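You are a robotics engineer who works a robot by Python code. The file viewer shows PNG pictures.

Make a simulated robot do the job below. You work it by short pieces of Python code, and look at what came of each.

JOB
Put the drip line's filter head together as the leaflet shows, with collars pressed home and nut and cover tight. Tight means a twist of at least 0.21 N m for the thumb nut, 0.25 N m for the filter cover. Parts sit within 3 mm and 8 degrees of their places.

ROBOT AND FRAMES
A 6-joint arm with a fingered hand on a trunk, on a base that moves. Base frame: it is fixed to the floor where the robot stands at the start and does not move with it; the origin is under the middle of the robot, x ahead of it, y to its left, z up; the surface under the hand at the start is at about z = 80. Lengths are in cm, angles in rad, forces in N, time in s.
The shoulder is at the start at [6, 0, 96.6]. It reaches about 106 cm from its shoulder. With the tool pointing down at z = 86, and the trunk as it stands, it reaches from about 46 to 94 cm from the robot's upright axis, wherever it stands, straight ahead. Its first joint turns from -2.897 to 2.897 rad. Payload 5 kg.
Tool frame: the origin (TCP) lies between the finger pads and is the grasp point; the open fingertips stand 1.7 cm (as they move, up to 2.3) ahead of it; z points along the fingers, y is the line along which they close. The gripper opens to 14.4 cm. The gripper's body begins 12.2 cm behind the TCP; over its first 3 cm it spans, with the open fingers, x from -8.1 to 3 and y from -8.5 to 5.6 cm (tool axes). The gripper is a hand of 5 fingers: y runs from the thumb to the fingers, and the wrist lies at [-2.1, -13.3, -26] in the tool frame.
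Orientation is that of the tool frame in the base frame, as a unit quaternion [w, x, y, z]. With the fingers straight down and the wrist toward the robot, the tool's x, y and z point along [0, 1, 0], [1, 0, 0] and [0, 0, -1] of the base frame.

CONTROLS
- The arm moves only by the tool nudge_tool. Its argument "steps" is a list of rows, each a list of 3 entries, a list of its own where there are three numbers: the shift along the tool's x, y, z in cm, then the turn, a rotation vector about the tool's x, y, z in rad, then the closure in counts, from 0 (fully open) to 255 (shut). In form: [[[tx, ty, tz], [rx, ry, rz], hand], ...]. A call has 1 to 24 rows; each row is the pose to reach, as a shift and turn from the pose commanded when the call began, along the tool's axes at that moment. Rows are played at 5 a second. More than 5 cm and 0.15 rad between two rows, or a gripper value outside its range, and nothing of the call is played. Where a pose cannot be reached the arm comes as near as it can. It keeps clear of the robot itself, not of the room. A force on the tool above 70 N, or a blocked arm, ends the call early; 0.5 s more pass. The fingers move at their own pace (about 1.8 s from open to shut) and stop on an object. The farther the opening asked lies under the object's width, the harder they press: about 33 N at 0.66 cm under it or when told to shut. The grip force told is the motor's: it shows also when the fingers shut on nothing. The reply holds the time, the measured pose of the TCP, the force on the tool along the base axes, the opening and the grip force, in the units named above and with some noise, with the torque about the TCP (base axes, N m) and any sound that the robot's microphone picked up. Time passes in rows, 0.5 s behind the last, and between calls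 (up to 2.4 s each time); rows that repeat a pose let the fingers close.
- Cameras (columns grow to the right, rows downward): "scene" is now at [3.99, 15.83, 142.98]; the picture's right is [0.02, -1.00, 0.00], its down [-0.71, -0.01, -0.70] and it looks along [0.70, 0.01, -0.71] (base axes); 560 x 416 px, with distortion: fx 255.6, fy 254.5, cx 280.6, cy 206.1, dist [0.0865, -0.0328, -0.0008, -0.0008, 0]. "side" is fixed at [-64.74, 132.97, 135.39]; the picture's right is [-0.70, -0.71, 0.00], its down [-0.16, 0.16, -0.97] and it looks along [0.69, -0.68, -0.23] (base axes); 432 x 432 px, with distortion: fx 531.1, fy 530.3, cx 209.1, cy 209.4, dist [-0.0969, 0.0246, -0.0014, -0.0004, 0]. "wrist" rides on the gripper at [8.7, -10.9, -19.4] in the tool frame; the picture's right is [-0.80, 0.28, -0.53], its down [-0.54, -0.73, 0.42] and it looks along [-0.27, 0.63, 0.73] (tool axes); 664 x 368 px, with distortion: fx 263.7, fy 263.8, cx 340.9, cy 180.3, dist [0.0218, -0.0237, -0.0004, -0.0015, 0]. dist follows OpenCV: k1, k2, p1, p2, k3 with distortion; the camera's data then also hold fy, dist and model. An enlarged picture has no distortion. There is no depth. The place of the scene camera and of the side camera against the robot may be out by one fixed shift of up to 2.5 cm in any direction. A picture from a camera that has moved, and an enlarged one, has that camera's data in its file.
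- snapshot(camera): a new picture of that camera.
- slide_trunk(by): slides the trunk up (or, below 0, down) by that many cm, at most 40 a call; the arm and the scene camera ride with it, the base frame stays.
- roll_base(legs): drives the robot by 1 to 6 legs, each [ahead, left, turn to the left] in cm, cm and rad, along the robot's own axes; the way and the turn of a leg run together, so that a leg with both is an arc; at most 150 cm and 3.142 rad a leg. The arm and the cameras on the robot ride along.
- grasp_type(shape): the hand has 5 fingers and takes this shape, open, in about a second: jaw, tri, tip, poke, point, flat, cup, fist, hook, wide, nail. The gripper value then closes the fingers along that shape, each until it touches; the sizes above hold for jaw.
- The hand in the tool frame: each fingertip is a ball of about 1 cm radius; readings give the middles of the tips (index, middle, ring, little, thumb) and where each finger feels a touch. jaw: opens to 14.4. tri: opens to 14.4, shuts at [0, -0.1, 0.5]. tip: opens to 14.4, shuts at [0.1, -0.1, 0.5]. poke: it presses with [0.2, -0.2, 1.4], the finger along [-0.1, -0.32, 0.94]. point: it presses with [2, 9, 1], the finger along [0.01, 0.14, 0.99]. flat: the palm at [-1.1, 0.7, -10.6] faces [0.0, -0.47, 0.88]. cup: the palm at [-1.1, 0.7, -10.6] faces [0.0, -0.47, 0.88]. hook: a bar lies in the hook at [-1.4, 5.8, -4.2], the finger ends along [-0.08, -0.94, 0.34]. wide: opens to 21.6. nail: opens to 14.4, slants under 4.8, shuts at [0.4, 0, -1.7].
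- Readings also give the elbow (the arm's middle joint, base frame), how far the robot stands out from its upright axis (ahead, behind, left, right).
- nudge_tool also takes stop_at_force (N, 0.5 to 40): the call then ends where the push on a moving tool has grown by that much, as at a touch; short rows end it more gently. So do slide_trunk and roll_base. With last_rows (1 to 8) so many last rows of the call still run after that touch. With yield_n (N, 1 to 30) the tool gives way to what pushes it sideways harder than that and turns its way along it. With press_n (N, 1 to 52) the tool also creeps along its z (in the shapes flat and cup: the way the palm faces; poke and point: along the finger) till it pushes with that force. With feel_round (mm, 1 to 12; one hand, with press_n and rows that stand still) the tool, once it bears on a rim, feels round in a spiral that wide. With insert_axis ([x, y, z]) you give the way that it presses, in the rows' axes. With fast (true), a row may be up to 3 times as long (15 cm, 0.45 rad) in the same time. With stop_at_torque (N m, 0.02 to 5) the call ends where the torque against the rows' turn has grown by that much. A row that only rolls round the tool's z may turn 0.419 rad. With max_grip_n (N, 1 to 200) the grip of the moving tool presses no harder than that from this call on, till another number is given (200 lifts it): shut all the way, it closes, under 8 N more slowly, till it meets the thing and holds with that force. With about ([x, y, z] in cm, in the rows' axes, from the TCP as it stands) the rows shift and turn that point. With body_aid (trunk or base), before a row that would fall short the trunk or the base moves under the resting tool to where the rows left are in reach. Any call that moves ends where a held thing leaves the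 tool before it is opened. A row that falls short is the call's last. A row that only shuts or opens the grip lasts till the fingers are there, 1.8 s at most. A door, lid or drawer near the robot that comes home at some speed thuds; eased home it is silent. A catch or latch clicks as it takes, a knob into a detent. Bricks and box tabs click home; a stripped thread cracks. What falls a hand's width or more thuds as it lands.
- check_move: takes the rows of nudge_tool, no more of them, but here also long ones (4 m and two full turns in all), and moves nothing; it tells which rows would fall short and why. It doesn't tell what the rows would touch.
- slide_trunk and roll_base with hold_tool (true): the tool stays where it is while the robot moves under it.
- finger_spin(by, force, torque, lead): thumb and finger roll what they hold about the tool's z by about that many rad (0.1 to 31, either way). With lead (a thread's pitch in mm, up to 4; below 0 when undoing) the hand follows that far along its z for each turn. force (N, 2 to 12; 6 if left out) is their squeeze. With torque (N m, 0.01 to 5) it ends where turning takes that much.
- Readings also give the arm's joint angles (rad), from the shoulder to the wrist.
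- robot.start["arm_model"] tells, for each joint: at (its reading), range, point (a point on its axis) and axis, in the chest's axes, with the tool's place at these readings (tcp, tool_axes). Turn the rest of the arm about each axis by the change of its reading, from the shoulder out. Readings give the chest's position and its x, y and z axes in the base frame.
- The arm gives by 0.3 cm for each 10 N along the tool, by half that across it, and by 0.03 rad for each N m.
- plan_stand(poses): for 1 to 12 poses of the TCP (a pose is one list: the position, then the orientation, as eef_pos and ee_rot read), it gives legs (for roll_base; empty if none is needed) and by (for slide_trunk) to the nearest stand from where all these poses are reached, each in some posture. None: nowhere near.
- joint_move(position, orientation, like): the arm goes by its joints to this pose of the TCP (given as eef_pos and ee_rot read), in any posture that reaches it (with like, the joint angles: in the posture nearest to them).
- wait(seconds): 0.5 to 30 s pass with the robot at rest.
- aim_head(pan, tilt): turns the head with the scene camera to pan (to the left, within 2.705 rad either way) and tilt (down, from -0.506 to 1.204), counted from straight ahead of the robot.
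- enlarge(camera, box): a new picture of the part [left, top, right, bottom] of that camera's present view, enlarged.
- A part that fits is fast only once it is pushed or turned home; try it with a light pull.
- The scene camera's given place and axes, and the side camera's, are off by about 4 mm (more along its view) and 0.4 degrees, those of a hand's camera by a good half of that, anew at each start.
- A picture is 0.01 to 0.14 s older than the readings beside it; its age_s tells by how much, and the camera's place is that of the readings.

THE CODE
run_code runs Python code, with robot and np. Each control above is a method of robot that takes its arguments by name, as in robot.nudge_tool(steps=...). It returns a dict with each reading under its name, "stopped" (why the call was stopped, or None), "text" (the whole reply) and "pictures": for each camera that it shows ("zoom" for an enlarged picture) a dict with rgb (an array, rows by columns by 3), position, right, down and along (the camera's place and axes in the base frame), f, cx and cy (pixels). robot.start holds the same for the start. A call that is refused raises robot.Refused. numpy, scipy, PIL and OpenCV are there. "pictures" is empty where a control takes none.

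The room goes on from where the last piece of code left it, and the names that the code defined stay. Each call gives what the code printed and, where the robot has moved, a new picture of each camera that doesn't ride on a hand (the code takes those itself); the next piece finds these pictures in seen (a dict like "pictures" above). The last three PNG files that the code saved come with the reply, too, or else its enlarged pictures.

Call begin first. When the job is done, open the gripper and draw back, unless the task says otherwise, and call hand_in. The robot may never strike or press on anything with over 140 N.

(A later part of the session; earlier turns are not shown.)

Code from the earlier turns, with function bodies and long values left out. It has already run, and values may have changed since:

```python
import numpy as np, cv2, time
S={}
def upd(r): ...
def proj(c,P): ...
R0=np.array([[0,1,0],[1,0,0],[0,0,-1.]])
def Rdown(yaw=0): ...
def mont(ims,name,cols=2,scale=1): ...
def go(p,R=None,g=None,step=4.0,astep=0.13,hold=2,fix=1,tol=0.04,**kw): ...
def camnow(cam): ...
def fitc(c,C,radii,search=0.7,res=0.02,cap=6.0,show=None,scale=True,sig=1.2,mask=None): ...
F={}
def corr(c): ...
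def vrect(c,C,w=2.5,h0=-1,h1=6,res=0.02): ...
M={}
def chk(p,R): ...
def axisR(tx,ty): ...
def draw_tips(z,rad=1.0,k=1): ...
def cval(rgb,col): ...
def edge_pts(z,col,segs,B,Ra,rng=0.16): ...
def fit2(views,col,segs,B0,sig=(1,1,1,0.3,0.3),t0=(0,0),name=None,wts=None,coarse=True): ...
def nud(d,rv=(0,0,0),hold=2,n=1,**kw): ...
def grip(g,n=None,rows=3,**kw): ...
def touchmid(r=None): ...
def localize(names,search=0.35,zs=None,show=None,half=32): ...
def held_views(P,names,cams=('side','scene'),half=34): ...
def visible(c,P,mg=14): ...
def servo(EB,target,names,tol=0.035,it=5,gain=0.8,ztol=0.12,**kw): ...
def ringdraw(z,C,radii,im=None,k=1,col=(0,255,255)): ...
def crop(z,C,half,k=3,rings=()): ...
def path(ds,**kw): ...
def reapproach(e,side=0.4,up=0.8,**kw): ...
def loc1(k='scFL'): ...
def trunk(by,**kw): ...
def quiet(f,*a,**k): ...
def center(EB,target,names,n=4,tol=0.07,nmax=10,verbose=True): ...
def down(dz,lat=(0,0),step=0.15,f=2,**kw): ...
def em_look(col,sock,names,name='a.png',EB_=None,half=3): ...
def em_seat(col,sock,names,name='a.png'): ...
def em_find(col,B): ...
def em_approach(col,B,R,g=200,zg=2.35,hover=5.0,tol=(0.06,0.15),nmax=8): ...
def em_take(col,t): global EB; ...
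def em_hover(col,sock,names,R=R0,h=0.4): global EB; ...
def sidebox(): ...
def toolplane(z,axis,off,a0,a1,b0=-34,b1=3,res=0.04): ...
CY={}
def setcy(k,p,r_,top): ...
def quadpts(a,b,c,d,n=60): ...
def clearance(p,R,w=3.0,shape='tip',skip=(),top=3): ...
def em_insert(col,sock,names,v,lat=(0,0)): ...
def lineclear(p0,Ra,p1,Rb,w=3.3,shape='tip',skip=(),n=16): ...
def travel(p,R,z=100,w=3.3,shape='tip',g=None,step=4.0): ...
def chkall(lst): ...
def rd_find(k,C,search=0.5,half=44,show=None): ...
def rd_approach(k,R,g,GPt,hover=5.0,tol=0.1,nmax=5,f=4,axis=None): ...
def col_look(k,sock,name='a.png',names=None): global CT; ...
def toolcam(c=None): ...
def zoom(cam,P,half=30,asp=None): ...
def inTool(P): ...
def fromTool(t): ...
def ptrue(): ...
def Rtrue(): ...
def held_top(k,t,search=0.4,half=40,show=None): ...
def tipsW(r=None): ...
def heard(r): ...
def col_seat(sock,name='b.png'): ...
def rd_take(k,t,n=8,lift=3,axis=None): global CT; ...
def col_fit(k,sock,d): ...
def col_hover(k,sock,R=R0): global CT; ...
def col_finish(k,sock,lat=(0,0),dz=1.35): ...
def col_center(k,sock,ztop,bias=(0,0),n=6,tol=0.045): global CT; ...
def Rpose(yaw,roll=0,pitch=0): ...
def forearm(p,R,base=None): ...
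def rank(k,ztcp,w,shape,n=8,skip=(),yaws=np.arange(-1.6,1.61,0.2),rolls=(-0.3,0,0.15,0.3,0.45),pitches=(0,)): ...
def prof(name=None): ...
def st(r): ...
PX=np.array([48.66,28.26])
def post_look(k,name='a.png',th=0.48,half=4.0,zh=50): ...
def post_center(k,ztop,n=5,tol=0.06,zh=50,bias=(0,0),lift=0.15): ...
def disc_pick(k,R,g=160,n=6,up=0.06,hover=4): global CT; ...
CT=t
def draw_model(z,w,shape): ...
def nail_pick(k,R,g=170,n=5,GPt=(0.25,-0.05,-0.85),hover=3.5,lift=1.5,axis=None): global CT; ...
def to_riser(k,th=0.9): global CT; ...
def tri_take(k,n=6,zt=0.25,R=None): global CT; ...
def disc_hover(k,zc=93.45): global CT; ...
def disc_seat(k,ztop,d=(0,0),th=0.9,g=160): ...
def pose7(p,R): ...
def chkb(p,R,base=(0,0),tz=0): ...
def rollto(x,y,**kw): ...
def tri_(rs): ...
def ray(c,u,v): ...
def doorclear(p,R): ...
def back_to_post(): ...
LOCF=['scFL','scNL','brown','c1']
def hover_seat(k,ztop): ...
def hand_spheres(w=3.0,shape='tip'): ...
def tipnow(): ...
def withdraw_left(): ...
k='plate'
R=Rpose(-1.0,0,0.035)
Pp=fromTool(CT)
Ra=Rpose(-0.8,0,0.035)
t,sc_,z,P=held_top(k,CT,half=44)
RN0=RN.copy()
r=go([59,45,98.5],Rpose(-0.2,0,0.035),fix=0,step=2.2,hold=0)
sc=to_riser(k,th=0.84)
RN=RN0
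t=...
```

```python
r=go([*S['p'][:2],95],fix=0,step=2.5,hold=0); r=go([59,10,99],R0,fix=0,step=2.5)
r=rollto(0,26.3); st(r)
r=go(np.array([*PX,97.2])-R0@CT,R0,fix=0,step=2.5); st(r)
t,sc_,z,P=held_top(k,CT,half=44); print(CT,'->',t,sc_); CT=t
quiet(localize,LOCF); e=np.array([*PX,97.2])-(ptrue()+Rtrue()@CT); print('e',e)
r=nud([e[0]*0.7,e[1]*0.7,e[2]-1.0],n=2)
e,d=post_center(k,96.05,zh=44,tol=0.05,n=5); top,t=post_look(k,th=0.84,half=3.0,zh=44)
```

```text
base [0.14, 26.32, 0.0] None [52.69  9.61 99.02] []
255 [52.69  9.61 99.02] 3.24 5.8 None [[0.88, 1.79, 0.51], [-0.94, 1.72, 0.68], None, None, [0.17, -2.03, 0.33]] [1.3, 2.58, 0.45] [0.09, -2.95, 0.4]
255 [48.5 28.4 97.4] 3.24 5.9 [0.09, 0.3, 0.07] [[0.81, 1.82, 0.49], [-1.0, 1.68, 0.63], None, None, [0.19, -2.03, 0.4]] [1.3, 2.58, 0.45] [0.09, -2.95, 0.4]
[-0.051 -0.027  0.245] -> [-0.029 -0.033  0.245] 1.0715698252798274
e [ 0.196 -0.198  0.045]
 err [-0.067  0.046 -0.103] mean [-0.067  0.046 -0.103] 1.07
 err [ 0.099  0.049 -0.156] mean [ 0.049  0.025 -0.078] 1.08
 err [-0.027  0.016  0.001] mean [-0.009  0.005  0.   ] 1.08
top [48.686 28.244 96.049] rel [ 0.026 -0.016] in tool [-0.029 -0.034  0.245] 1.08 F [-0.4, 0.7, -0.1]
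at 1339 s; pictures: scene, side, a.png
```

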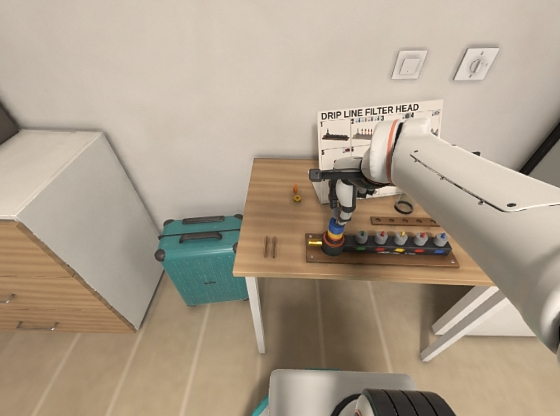

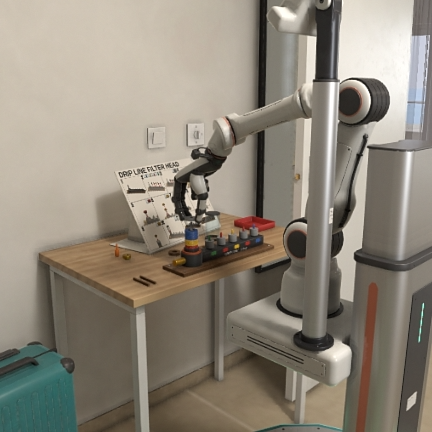

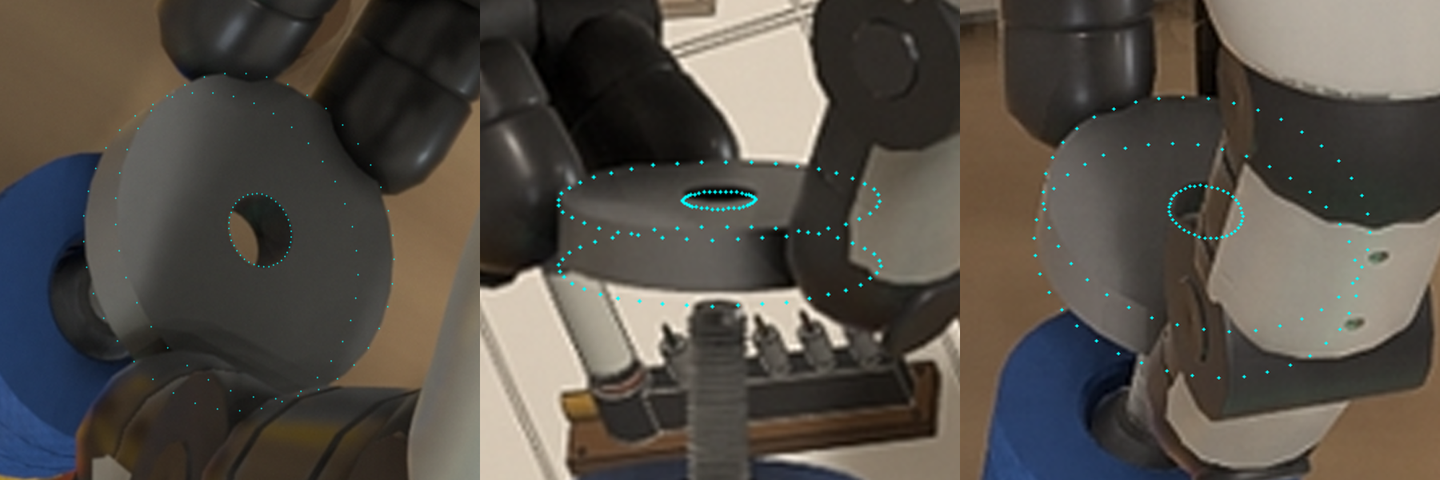

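```python
r=down(1.6,(-0.0,0.03),f=2,step=0.1); st(r)
top,t=post_look(k,th=0.8,half=3.0,zh=44)
```

```text
255 [48.71 28.32 94.78] 3.24 6.2 [-0.02, -0.01, 0.41] [[0.87, 1.79, 0.48], [-0.91, 1.7, 0.62], None, None, [0.02, -1.98, 0.44]] [1.3, 2.58, 0.45] [0.09, -2.95, 0.4]
top [48.754 28.316 94.427] rel [0.094 0.056] in tool [-0.017 -0.038  0.245] 1.05 F [-0.02, -0.01, 0.41]
at 1343 s; pictures: scene, side, a.png
```

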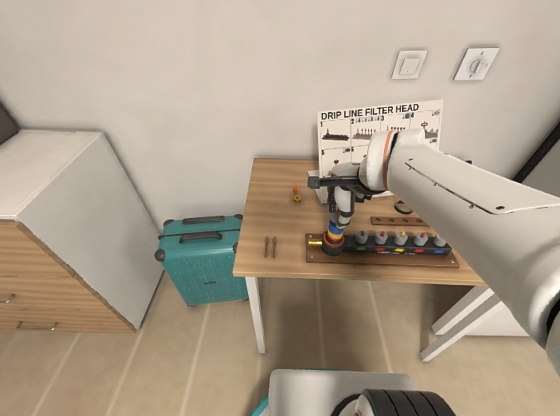

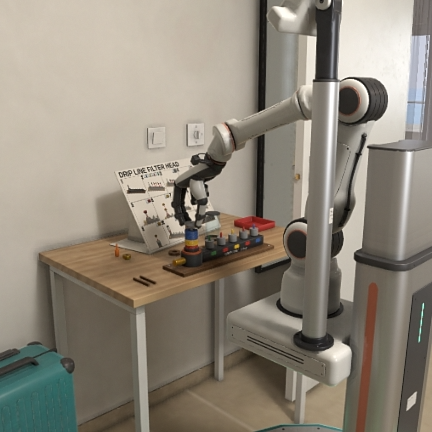

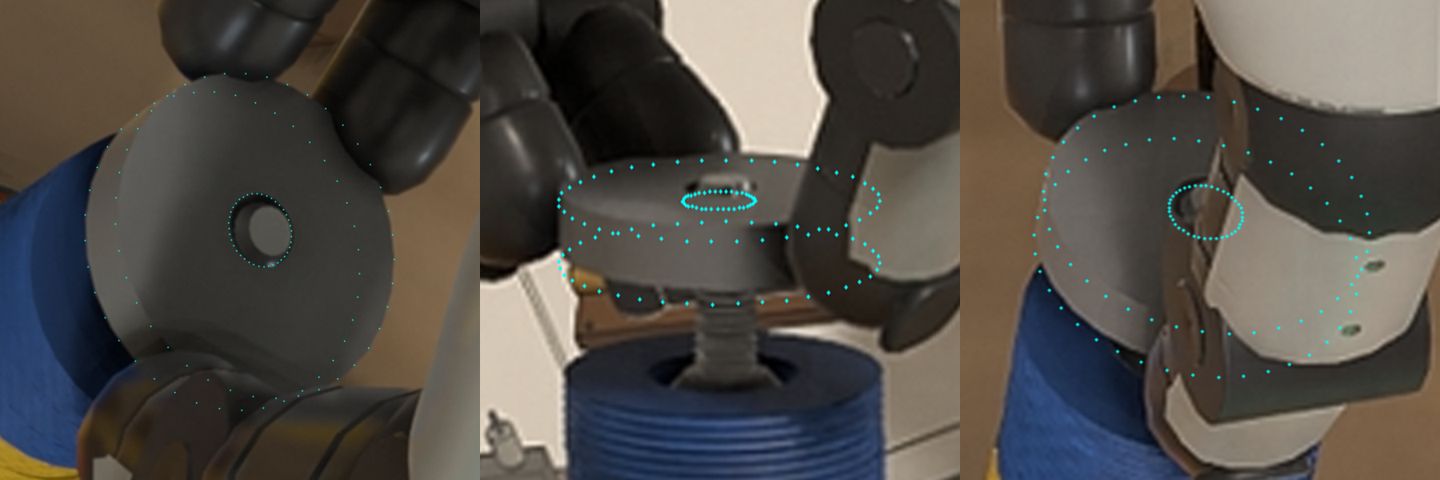

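```python
ok=disc_seat(k,93.0,(-0.04,-0.02),th=0.8); print(ok)
if ok: setcy('stack',PX,2.05,93.05)
print(M['nut'])
```

```text
[48.82 28.2  93.09] [0.6, -0.4, 1.0] [[0.8, 1.82, 0.47], [-0.83, 1.63, 0.75], None, None, [0.11, -1.97, 0.37]] []
top [48.867 28.115 92.799] rel [ 0.207 -0.145] in tool [-0.125  0.101  0.245] 0.82 F [0.38, 0.14, 0.99]
[]
seated (array([48.646, 28.34 , 93.   ]), 1, np.float64(0.9198938609492477))
True
[69.297 37.719 81.503]
at 1351 s; pictures: scene, side, a.png, b.png
```

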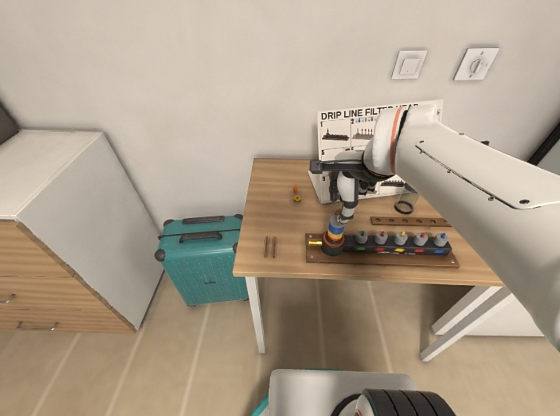

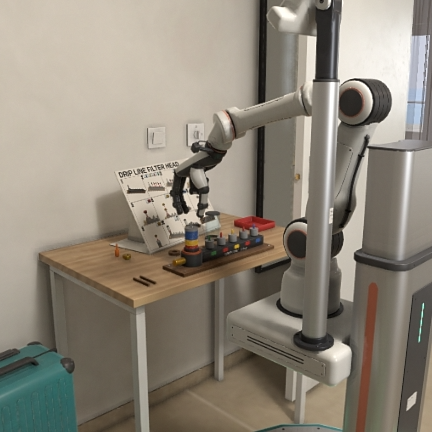

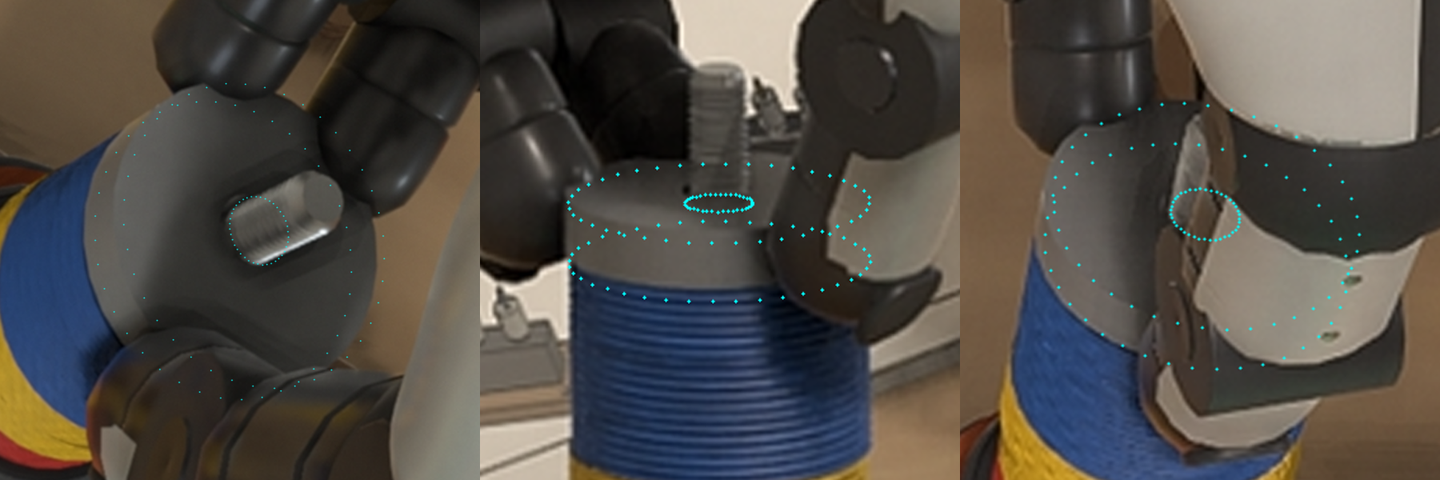

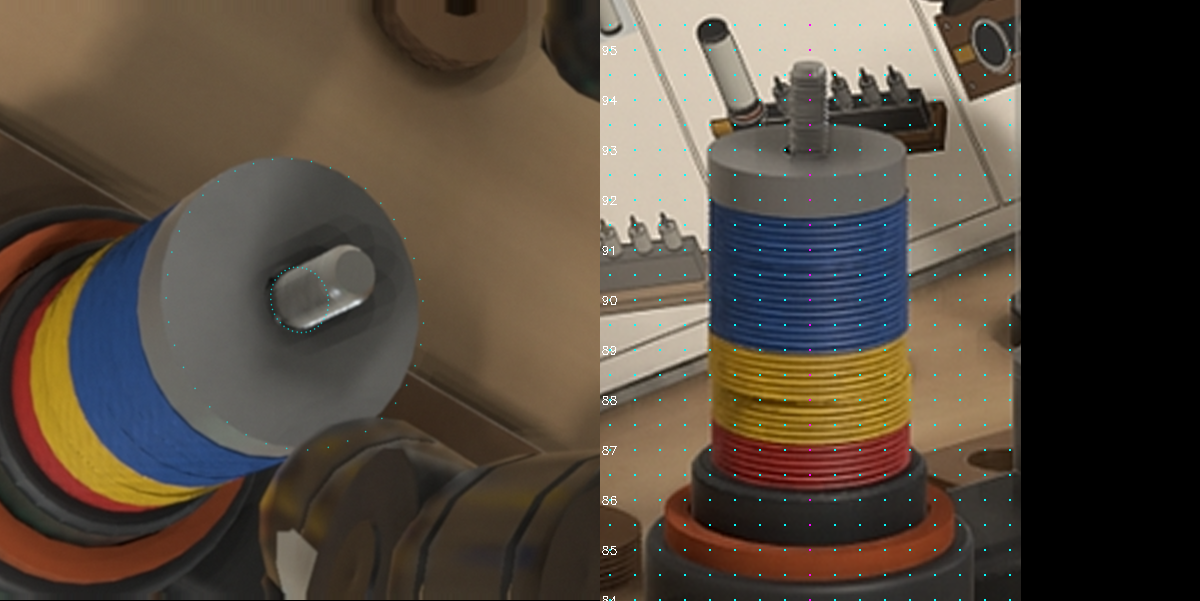

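```python
r=go([50,45,102],Rdown(-0.3),fix=0,step=3)
F['nut']=dict(C=np.array([69.3,37.72,81.5]),radii=[0.4,1.35])
k='nut'; C=F[k]['C']
for yw in np.arange(-1.6,1.61,0.2):
    R=Rdown(yw); print(round(yw,1),[clearance([C[0],C[1],z_],R,3.8,'tip',skip=(k,),top=2) for z_ in (81.85,86)],forearm([C[0],C[1],81.85],R))
c=camnow('scene')
BL=np.array([67.6,29.65,80.2]);BR=np.array([75.35,-11.8,80.2]);TL=np.array([82.2,32.45,106.8])
pts=[BL+(BR-BL)*a+(TL-BL)*b for a,b in((0.13,0.15),(0.38,0.15),(0.63,0.15))]
mont([zoom('scene',p,22) for p in pts],'a.png',3)
```

```text
-1.6 [[('leaf', 1.2), ('emO', 3.3)], [('leaf', 2.3), ('emO_t', 3.8)]] 18.1
-1.4 [[('leaf', 1.1), ('emO', 3.6)], [('leaf', 1.8), ('emO_t', 4.1)]] 19.1
-1.2 [[('leaf', 1.4), ('emO', 3.1)], [('leaf', 1.5), ('emO_t', 3.6)]] 19.8
-1.0 [[('leaf', 1.6), ('emO', 2.5)], [('leaf', 1.7), ('emO_t', 3.0)]] 20.2
-0.8 [[('leaf', 1.3), ('emO', 1.8)], [('leaf', 2.0), ('emO_t', 2.5)]] 20.4
-0.6 [[('leaf', 0.9), ('emO', 1.0)], [('emO_t', 1.9), ('leaf', 2.0)]] 20.3
-0.4 [[('emO', 0.2), ('emO_t', 0.4)], [('leaf', 1.4), ('emO_t', 1.4)]] 20.0
-0.2 [[('emO_t', -0.5), ('emO', -0.5)], [('emO_t', 1.0), ('leaf', 1.3)]] 19.4
-0.0 [[('emO_t', -1.4), ('emO', -0.9)], [('leaf', 0.7), ('emO_t', 0.8)]] 18.7
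0.2 [[('emO_t', -0.9), ('emO', -0.8)], [('leaf', -0.1), ('emO_t', 0.8)]] 17.7
0.4 [[('emO', -0.2), ('emO_t', -0.1)], [('leaf', 0.4), ('emO_t', 1.0)]] 16.7
0.6 [[('emO', 0.5), ('emO_t', 0.8)], [('leaf', 1.2), ('emO_t', 1.4)]] 15.4
0.8 [[('emO', 1.2), ('emO_t', 1.3)], [('leaf', 1.7), ('emO_t', 1.9)]] 14.0
1.0 [[('emO_t', 1.4), ('leaf', 1.7)], [('leaf', 2.3), ('emO_t', 2.4)]] 12.2
1.2 [[('emO_t', 1.5), ('leaf', 1.5)], [('leaf', 2.9), ('emO_t', 3.0)]] 10.1
1.4 [[('leaf', 1.1), ('emO_t', 1.7)], [('leaf', 2.8), ('emO_t', 3.5)]] 7.9
1.6 [[('leaf', 0.5), ('emO_t', 1.9)], [('leaf', 2.3), ('emO_t', 4.1)]] 5.5
at 1353 s; pictures: scene, side, a.png
```

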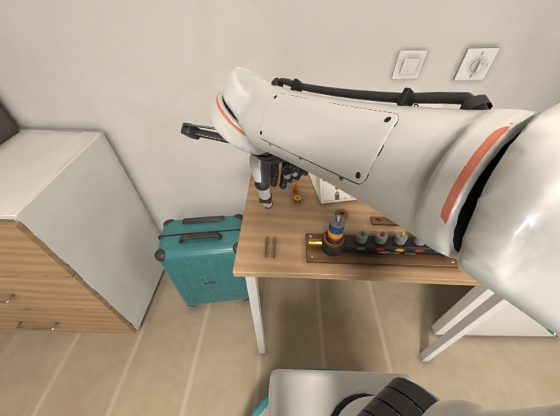

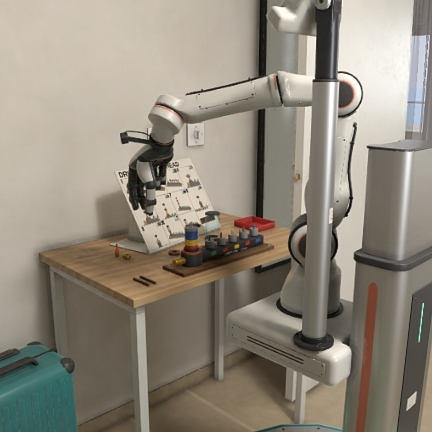

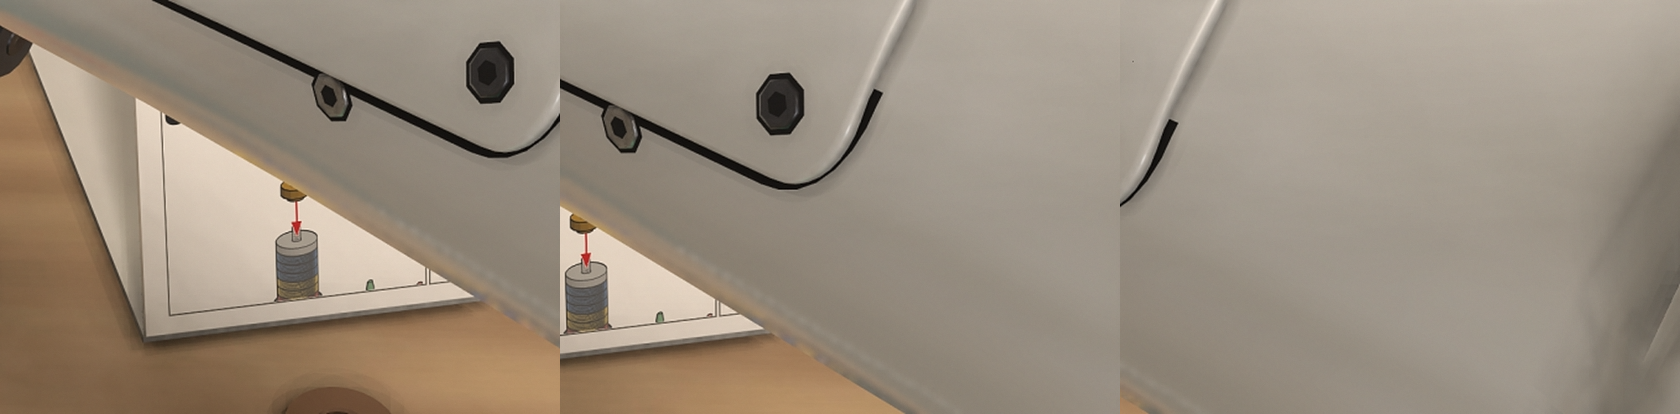

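```python
r=upd(robot.grasp_type(shape='tip')); r=grip(183,rows=10); st(r)
R=Rdown(-1.05)
way=[([64,43,94],R),([C[0]-0.3,C[1]+0.5,87],R)]
p0,R_=S['p'],S['R']
for p,Rw in way: print(lineclear(p0,R_,p,Rw,3.9,'tip'),forearm(p,Rw)); p0,R_=np.array(p),Rw
r=go(*way[0],fix=0,step=3,hold=0); r=go(*way[1],fix=0,step=2,stop_at_force=4); st(r)
z=zoom('wrist',C,32); P,s_,sc_=fitc(z,C,F[k]['radii'],search=0.5,scale=False); print(P,sc_)
def toprect(z,C,half=2.0,px=600):
    g=np.linspace(half,-half,px); X,Y=np.meshgrid(g,g,indexing='ij')
    uv=proj(corr(z),np.stack([C[0]+X.ravel(),C[1]+Y.ravel(),np.full(X.size,C[2])],1)).astype(np.float32)
    return dict(rgb=cv2.remap(z['rgb'],uv[:,0].reshape(px,px),uv[:,1].reshape(px,px),cv2.INTER_CUBIC))
mont([dict(rgb=ringdraw(z,P,F[k]['radii'])),toprect(z,P),vrect(zoom('side',C,36),[P[0],P[1],80],2.5,-0.5,3,0.008)],'a.png',3)
```

```text
183 [ 49.78  44.96 101.7 ] 4.08 0.0 [0.04, 0.0, 0.0] None [0.1, 3.0, 0.63] [0.08, -3.22, 0.37]
('leaf', 10.7) 31.2
('leaf', 2.2) 22.4
183 [68.89 38.28 87.08] 4.08 0.1 [0.22, -0.28, 0.2] None [0.1, 3.0, 0.63] [0.08, -3.22, 0.37]
[69.461 37.755 81.5  ] 1.1216494560781496
at 1365 s; pictures: scene, side, a.png
```

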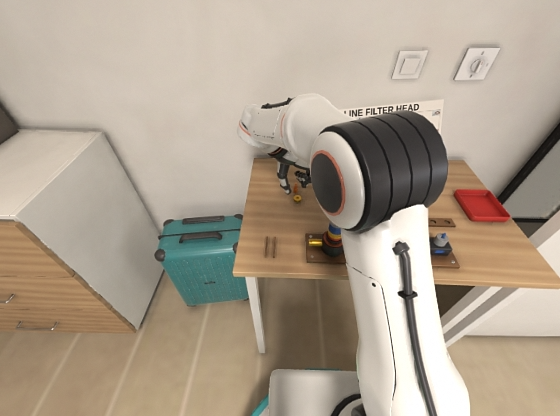

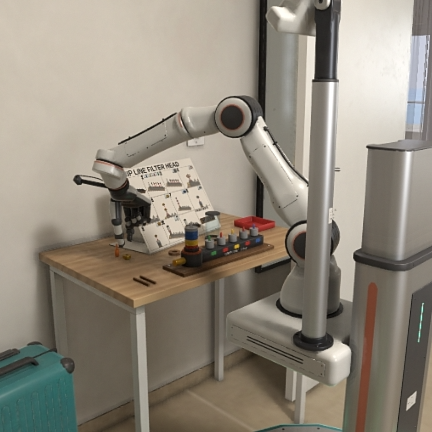

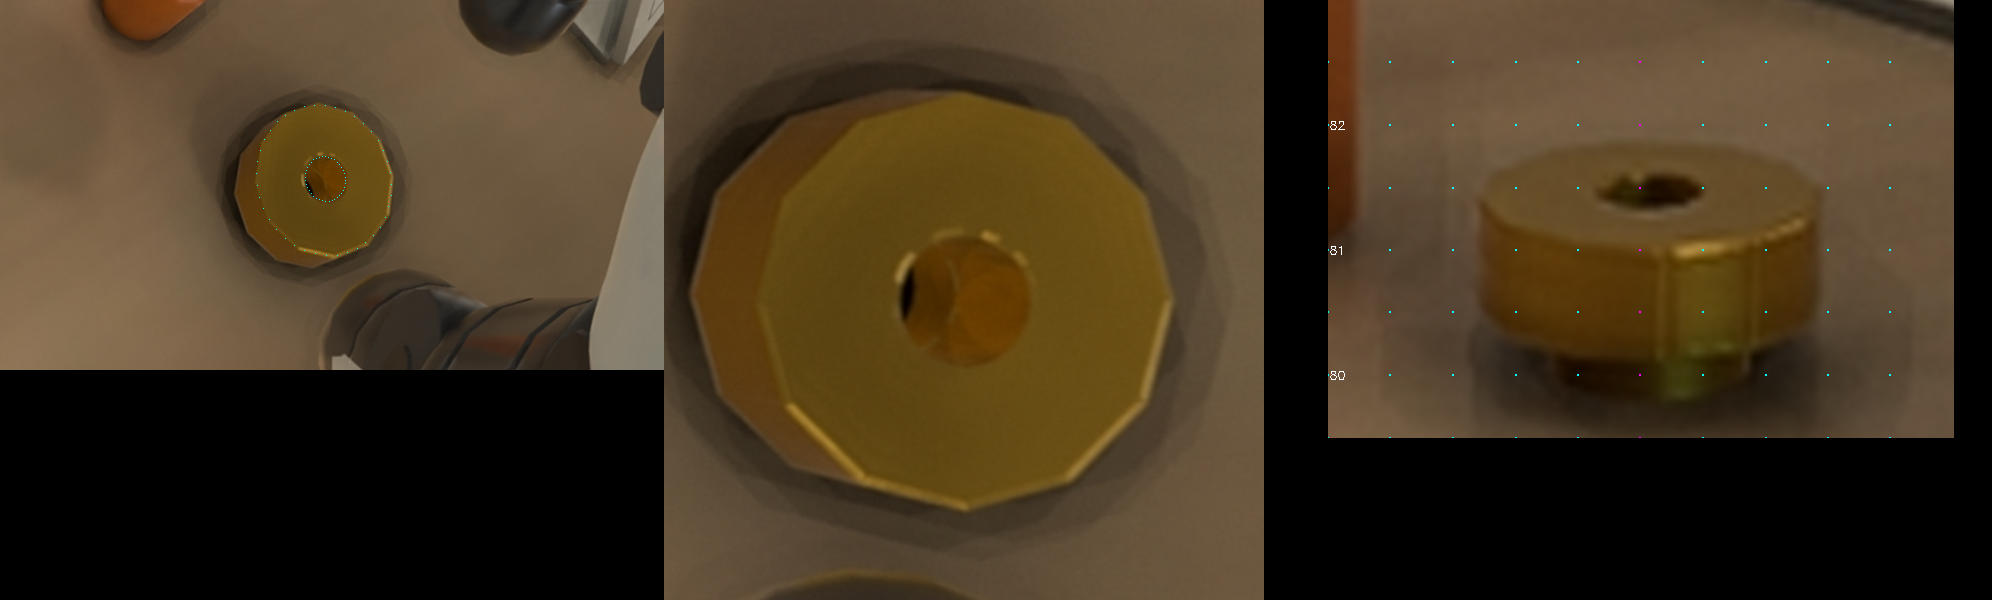

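```python
F['nut']=dict(C=np.array([69.38,37.74,81.5]),radii=[0.43,1.35]); C=F[k]['C']
R=Rdown(-1.29)
r=grip(187,rows=4); st(r)
print([clearance([C[0],C[1],z_],R,3.8,'tip',skip=(k,),top=2) for z_ in (81.85,83,84,85,86,87)])
r=go([C[0]-0.3,C[1]+0.4,86.5],R,fix=0,step=2,stop_at_force=3)
t=rd_approach(k,R,187,(0.08,-0.10,0.40),hover=3,tol=0.07,f=2)
print(S['p'],S['r']['ft_force'],S['r'].get('touch'))
```

```text
187 [68.89 38.27 87.06] 3.96 0.0 [-0.03, 0.17, 0.06] None [-0.02, 3.0, 0.58] [0.02, -2.94, 0.37]
[[('leaf', 1.2), ('emO', 3.3)], [('leaf', 1.1), ('emO', 3.3)], [('leaf', 1.2), ('emO', 3.4)], [('leaf', 1.3), ('emO_t', 3.6)], [('leaf', 1.5), ('emO_t', 3.7)], [('leaf', 1.8), ('emO_t', 4.0)]]
hover [69.378 37.68  81.5  ] [-0.002 -0.06   0.   ] 1.01
STOPPED stopped in row 5: the force on the tool changed by as much as was asked; the commanded pose now lies on the row's line, as far along as the tool got
[69.31 37.37 81.76] [0.2, -0.4, 1.6] [[0.39, 3.09, 1.74], None, None, None, None]
at 1369 s; pictures: scene, side, a.png
```

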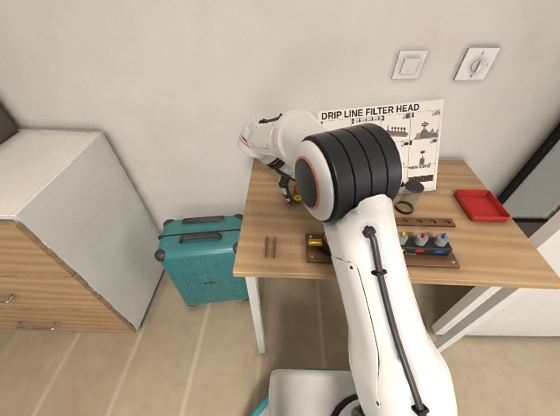

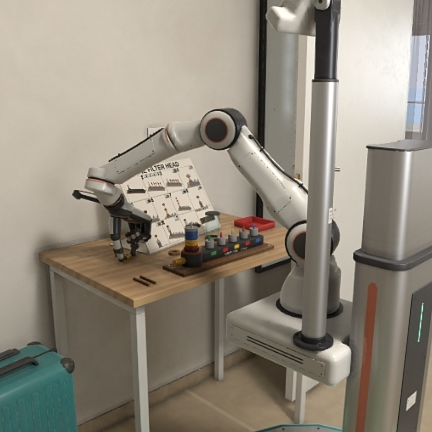

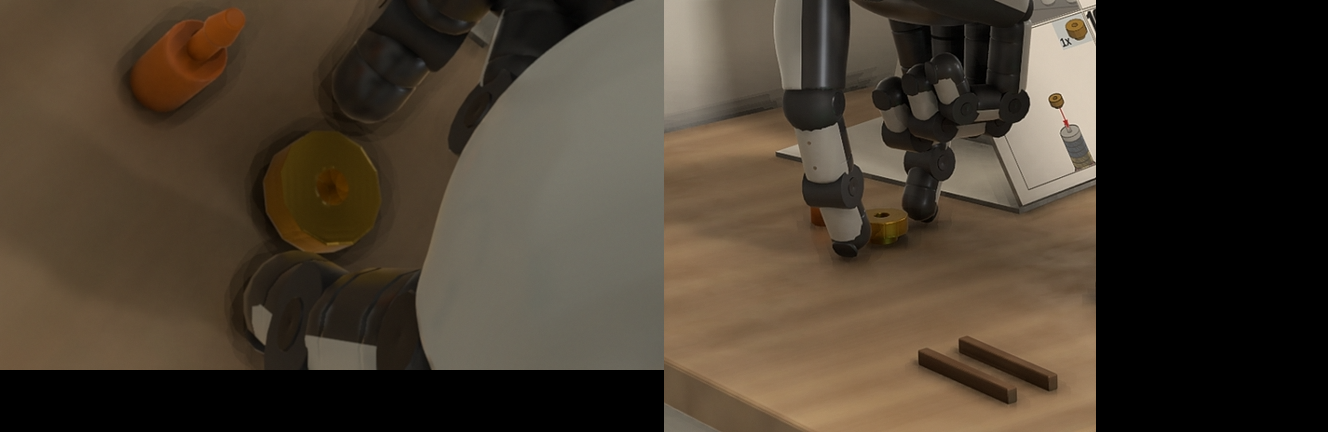

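```python
GPt=np.array([0.08,-0.12,0.36]); cmd=np.zeros(3); bs=[]
for i in range(6):
    P,sc_,z=rd_find(k,C,0.45); t=inTool(P); e=S['R']@(t-GPt); print(' in tool',t,round(sc_,2),S['p'])
    if i>0 and np.abs(t-GPt)[:2].max()<0.08 and abs(t[2]-GPt[2])<0.1: break
    bs.append(e+cmd); d=np.mean(bs[-3:],0)-cmd; r=path([d+[0,0,0.3],d+[0,0,0.1],d,d],stop_at_force=2.5); cmd+=d
mont([draw_tips(dict(z,rgb=ringdraw(z,P,F[k]['radii']))),crop(zoom('side',C,36),C,4)],'a.png',2)
```

```text
in tool [ 0.121 -0.279  0.248] 0.88 [69.31 37.37 81.76]
 in tool [ 0.057 -0.059  0.522] 0.9 [69.45 37.64 82.06]
 in tool [ 0.137 -0.183  0.319] 0.92 [69.32 37.45 81.83]
at 1371 s; pictures: scene, side, a.png
```

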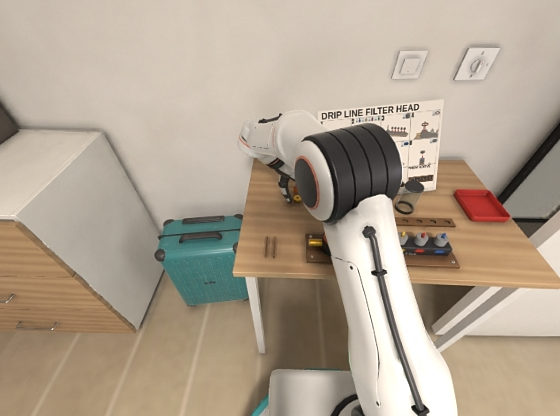

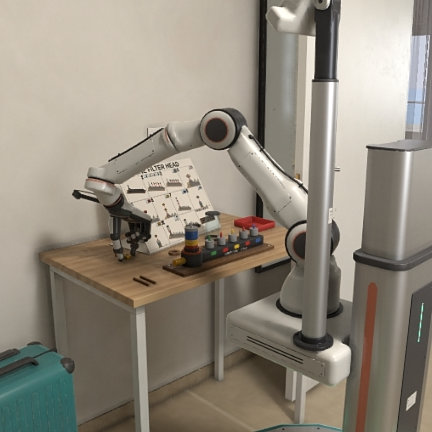

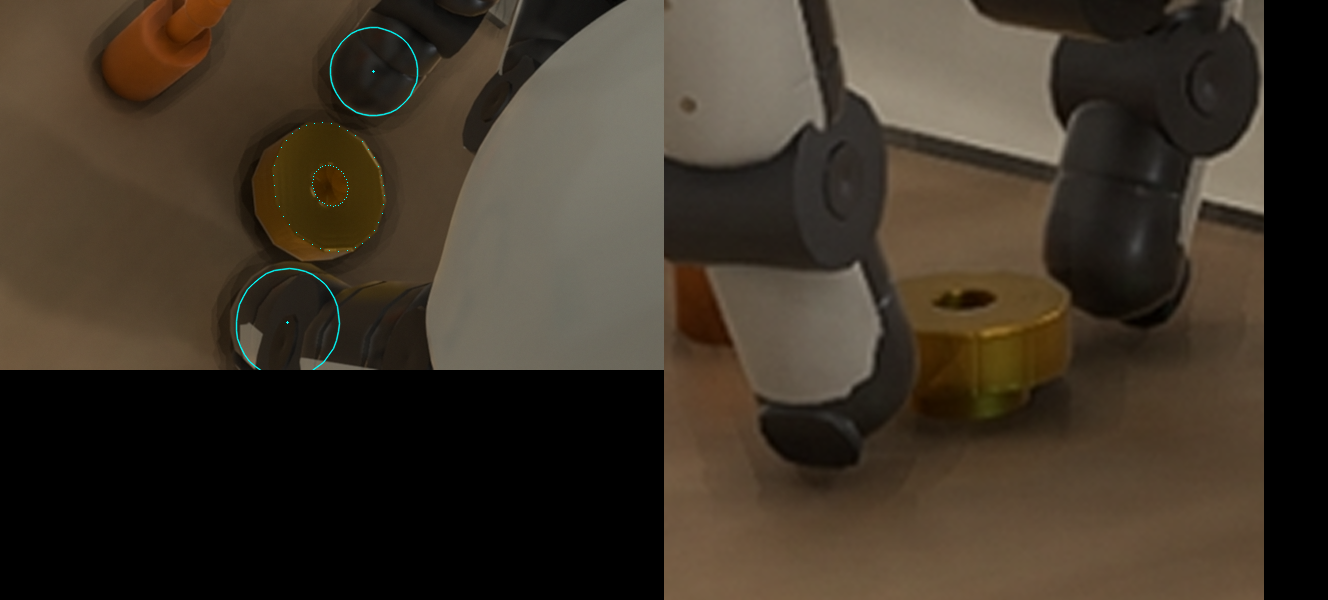

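```python
r=grip(255,6,rows=5); st(r)
r=path([[0,0,0.2*i] for i in range(1,11)]+[[0,0,2.0]]*2); st(r)
r=upd(robot.wait(seconds=2.0)); st(r)
t,sc_,z,P=held_top(k,[0.08,-0.12,0.33],half=36); print(t,sc_); CT=t
mont([crop(z,P,2.8,rings=[(P,F[k]['radii'])]),crop(zoom('side',P,36),P,2.8,rings=[(P,F[k]['radii'])])],'a.png',2)
```

```text
255 [69.31 37.45 81.83] 2.31 5.9 [-0.19, 0.1, 0.1] [[0.07, 1.28, 0.59], None, None, None, [0.15, -1.38, 0.37]] [0.15, 2.15, 0.63] [0.05, -2.19, 0.43]
255 [69.38 37.65 83.86] 2.31 6.5 [-0.04, 0.3, -0.46] [[0.06, 1.3, 0.66], None, None, None, [0.18, -1.29, 0.39]] [0.15, 2.15, 0.63] [0.05, -2.19, 0.43]
255 [69.35 37.46 83.77] 2.31 6.1 [-0.05, -0.05, -0.56] [[-0.04, 1.36, 0.58], None, None, None, [0.23, -1.32, 0.35]] [0.15, 2.15, 0.63] [0.05, -2.19, 0.43]
[ 0.195 -0.031  0.33 ] 0.8648298845017446
at 1378 s; pictures: scene, side, a.png
```

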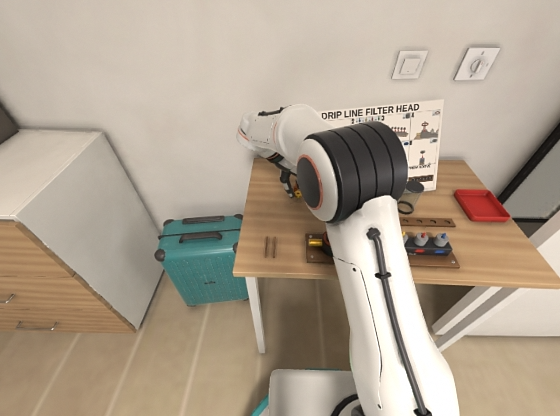

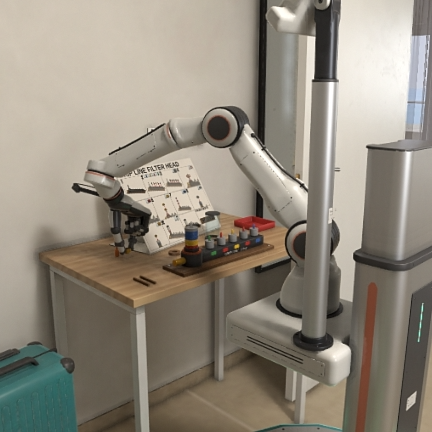

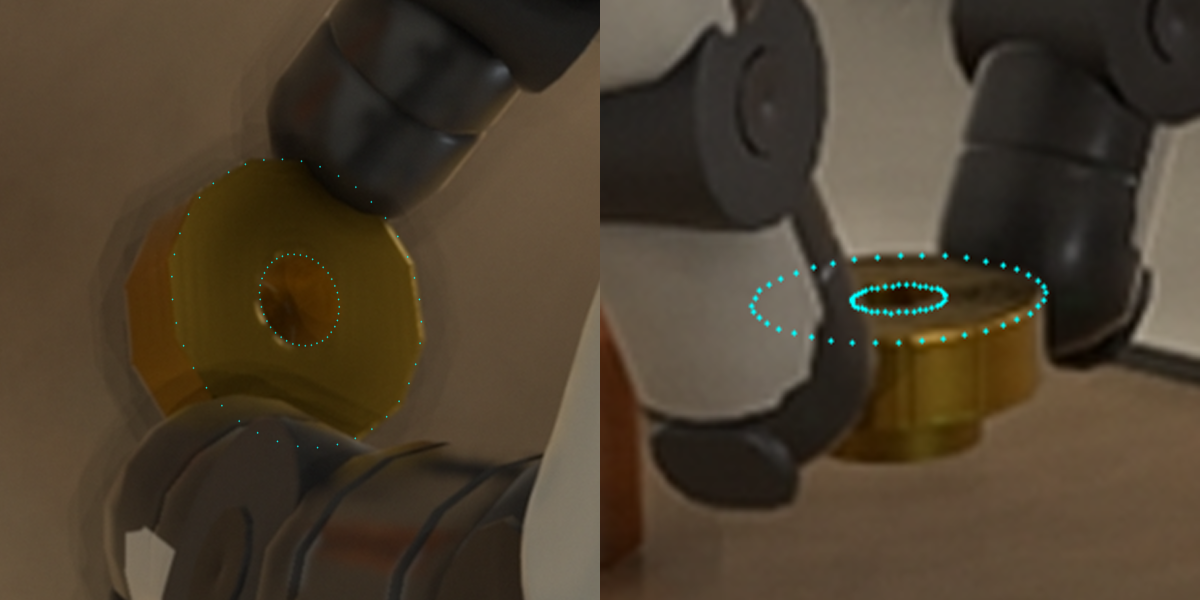

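```python
CY.pop('nut',None)
way=[([68.6,39.0,87.5],R),([62,44,96],Rdown(-1.0)),([53,37,100],Rdown(-0.4)),(np.array([*PX,97.8])-R0@CT,R0)]
p0,R_=S['p'],S['R']
for p,Rw in way: print(lineclear(p0,R_,p,Rw,2.6,'tip'),forearm(p,Rw)); p0,R_=np.array(p),Rw
for p,Rw in way[:-1]: r=go(p,Rw,fix=0,step=2.2,hold=0)
r=go(*way[-1],fix=0,step=2.2); st(r); print(r['text'])
for yw in (-1.6,-1.2,-0.8,-0.4,0.4,0.8,1.2,1.6): print(yw,chk([*PX,94.8],Rdown(yw)).split('\nfingertips')[0][:200])
t,sc_,z,P=held_top(k,CT,half=36); print(t,sc_); CT=t
top,t=post_look(k,th=0.9,half=3.5,zh=40)
```

```text
('leaf', 1.3) 22.5
('leaf', 3.6) 34.1
('stack', 9.1) 41.8
('rod', 2.4) 44.5
255 [48.96 28.01 98.19] 2.31 5.6 [-0.11, -0.35, -0.44] [[0.02, 1.26, 0.6], None, None, None, [0.18, -1.34, 0.39]] [0.15, 2.15, 0.63] [0.05, -2.19, 0.43]
time: 1384.9
eef_pos: [48.96, 28.01, 98.19]
ee_rot: [-0.002, 0.708, 0.706, 0.001]
ft_force: [0.0, -0.3, -0.1]
mean force: [-0.11, -0.35, -0.44]
ft_torque: [0.0, 0.08, -0.02]
gripper_width: 2.31
grasp_force: 5.6
shape: tip
fingertips: [[0.15, 2.15, 0.63], [-1.24, -0.41, -8.37], [-3.63, -0.8, -9.25], [-5.34, -0.88, -10.01], [0.05, -2.19, 0.43]]
touch: [[0.02, 1.26, 0.6], -, -, -, [0.18, -1.34, 0.39]]
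joint angles: [0.016, -0.433, 0.0, 2.274, -0.178, 0.763, -0.223]
elbow: [-5.07, 26.59, 131.49]
joints allow a turn about the tool's z of: [3.84, -1.92]
trunk travel left (down, up): [-38.5, 20.5]
robot x, y, heading: [0.12, 26.32, 0.0]
stands out: [54.8, 31.9, 31.9, 31.9]
chest position: [0.31, 26.41, 97.56]
chest axes: [[1.0, -0.0012, -0.0002], [0.0012, 1.0, -0.0004], [0.0002, 0.0004, 1.0]]
head pan, tilt: [0.017, 0.792]
-1.6 every row is in reach
-1.2 every row is in reach
-0.8 every row is in reach
-0.4 every row is in reach
0.4 every row is in reach
0.8 every row is in reach
1.2 every row is in reach
1.6 every row is in reach
[ 0.194 -0.031  0.33 ] 0.8371774645162567
top [48.787 28.289 97.814] rel [0.127 0.029] in tool [ 0.194 -0.028  0.33 ] 0.84 F [-0.11, -0.35, -0.44]
at 1385 s; pictures: scene, side, a.png
```

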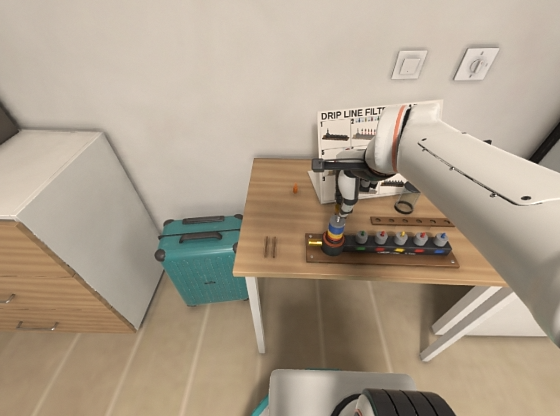

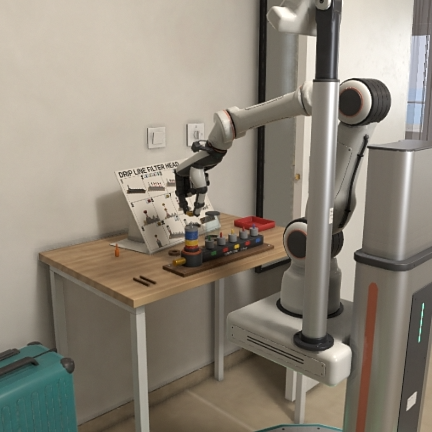

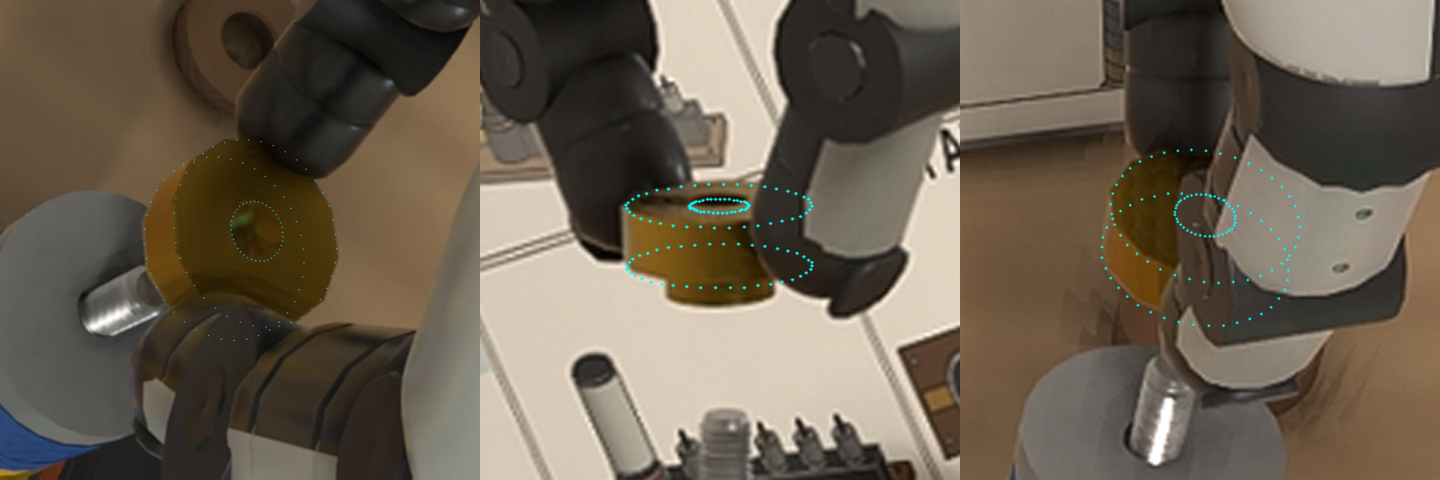

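```python
e=np.array([*PX,96.5])-top; r=nud([e[0]*0.8,e[1]*0.8,e[2]+0.1],n=3)
e,d=post_center(k,96.45,zh=40,tol=0.05,n=6,bias=(0.0,0.02)); top,t=post_look(k,name='b.png',th=0.9,half=2.6,zh=40)
if np.linalg.norm(top[:2]-PX)<0.08:
    r=down(1.2,(d[0],d[1]),f=2,step=0.07); st(r)
    top,t=post_look(k,th=0.9,half=2.6,zh=40)
```

```text
err [ 0.049 -0.048 -0.169] mean [ 0.049 -0.048 -0.169] 0.87
 err [-0.013 -0.013  0.002] mean [-0.007 -0.006  0.001] 0.86
top [48.673 28.291 96.447] rel [0.013 0.031] in tool [ 0.197 -0.017  0.33 ] 0.86 F [0.0, 0.5, 0.0]
255 [48.72 28.06 95.68] 2.3 6.2 [0.25, -0.32, -0.5] [[0.0, 1.32, 0.51], None, None, None, [0.2, -1.3, 0.41]] [-0.02, 2.07, 0.49] [0.12, -2.27, 0.45]
top [48.646 28.34  95.265] rel [-0.014  0.08 ] in tool [ 0.195 -0.056  0.331] 1.0 F [0.25, -0.32, -0.5]
at 1391 s; pictures: scene, side, b.png, a.png
```

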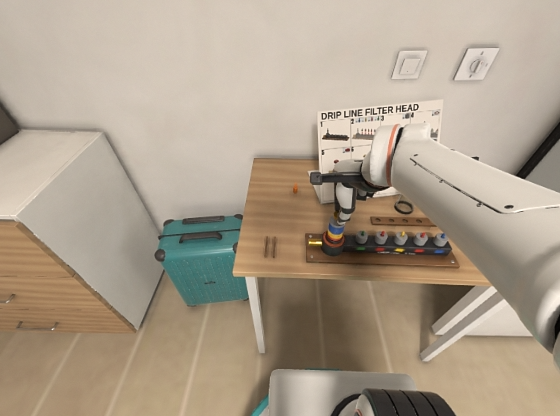

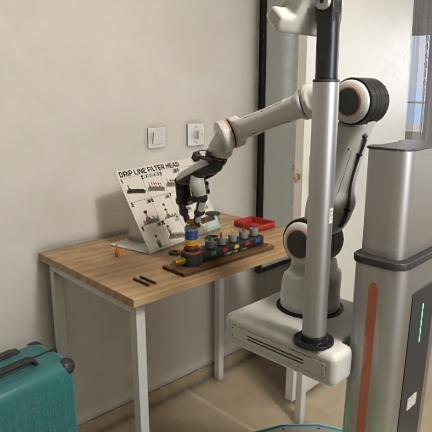

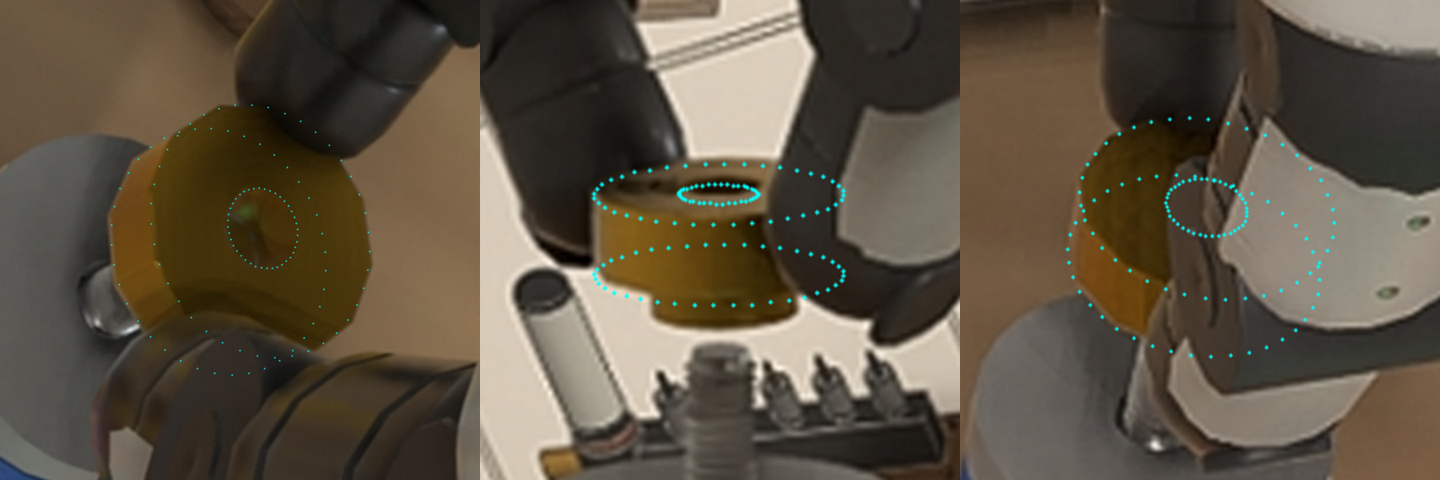

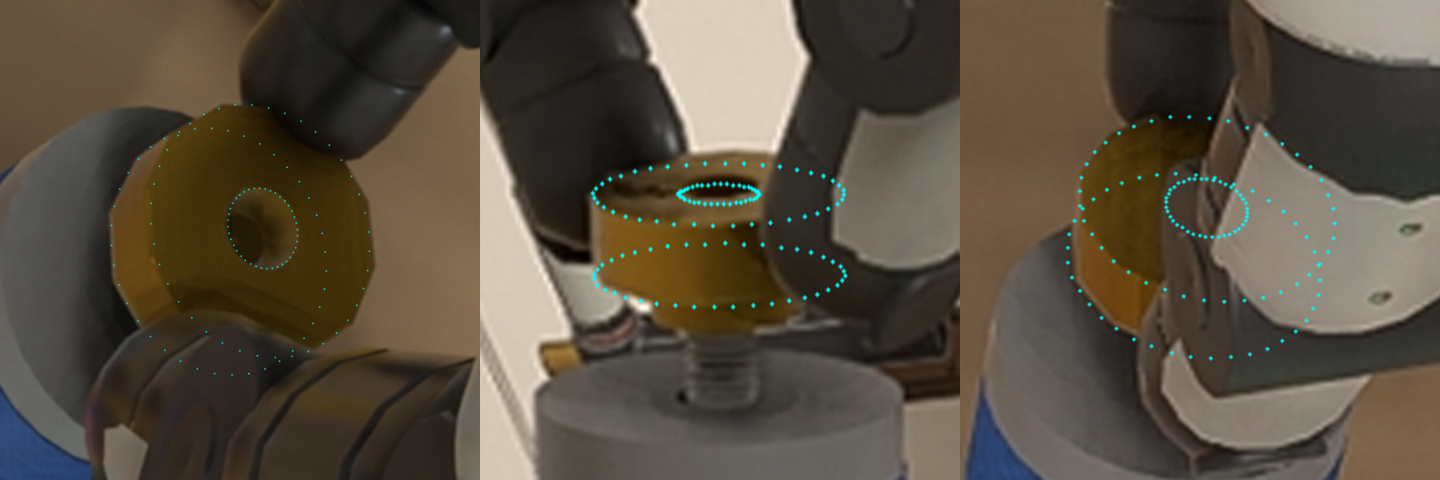

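```python
r=down(1.1,(0.0,-0.02),f=2,step=0.06); st(r); print(heard(r),r['ft_force'],r['ft_torque'])
top,t=post_look(k,th=0.9,half=2.6,zh=40)
mont([vrect(zoom('side',[*PX,94],36),[*PX,92],3,0,4.5,0.008)],'b.png',1)
```

```text
STOPPED stopped in row 9: the force on the tool changed by as much as was asked; the commanded pose now lies on the row's line, as far along as the tool got
255 [48.62 28.08 95.09] 2.42 6.1 None [[0.0, 1.43, 0.6], None, None, None, [0.05, -1.28, 0.37]] [0.0, 2.08, 0.66] [-0.06, -2.18, 0.42]
[] [2.7, 0.0, -0.7] [0.02, -0.01, -0.01]
top [48.729 28.283 94.763] rel [0.069 0.023] in tool [0.154 0.03  0.33 ] 0.97 F [2.7, 0.0, -0.7]
at 1393 s; pictures: scene, side, a.png, b.png
```

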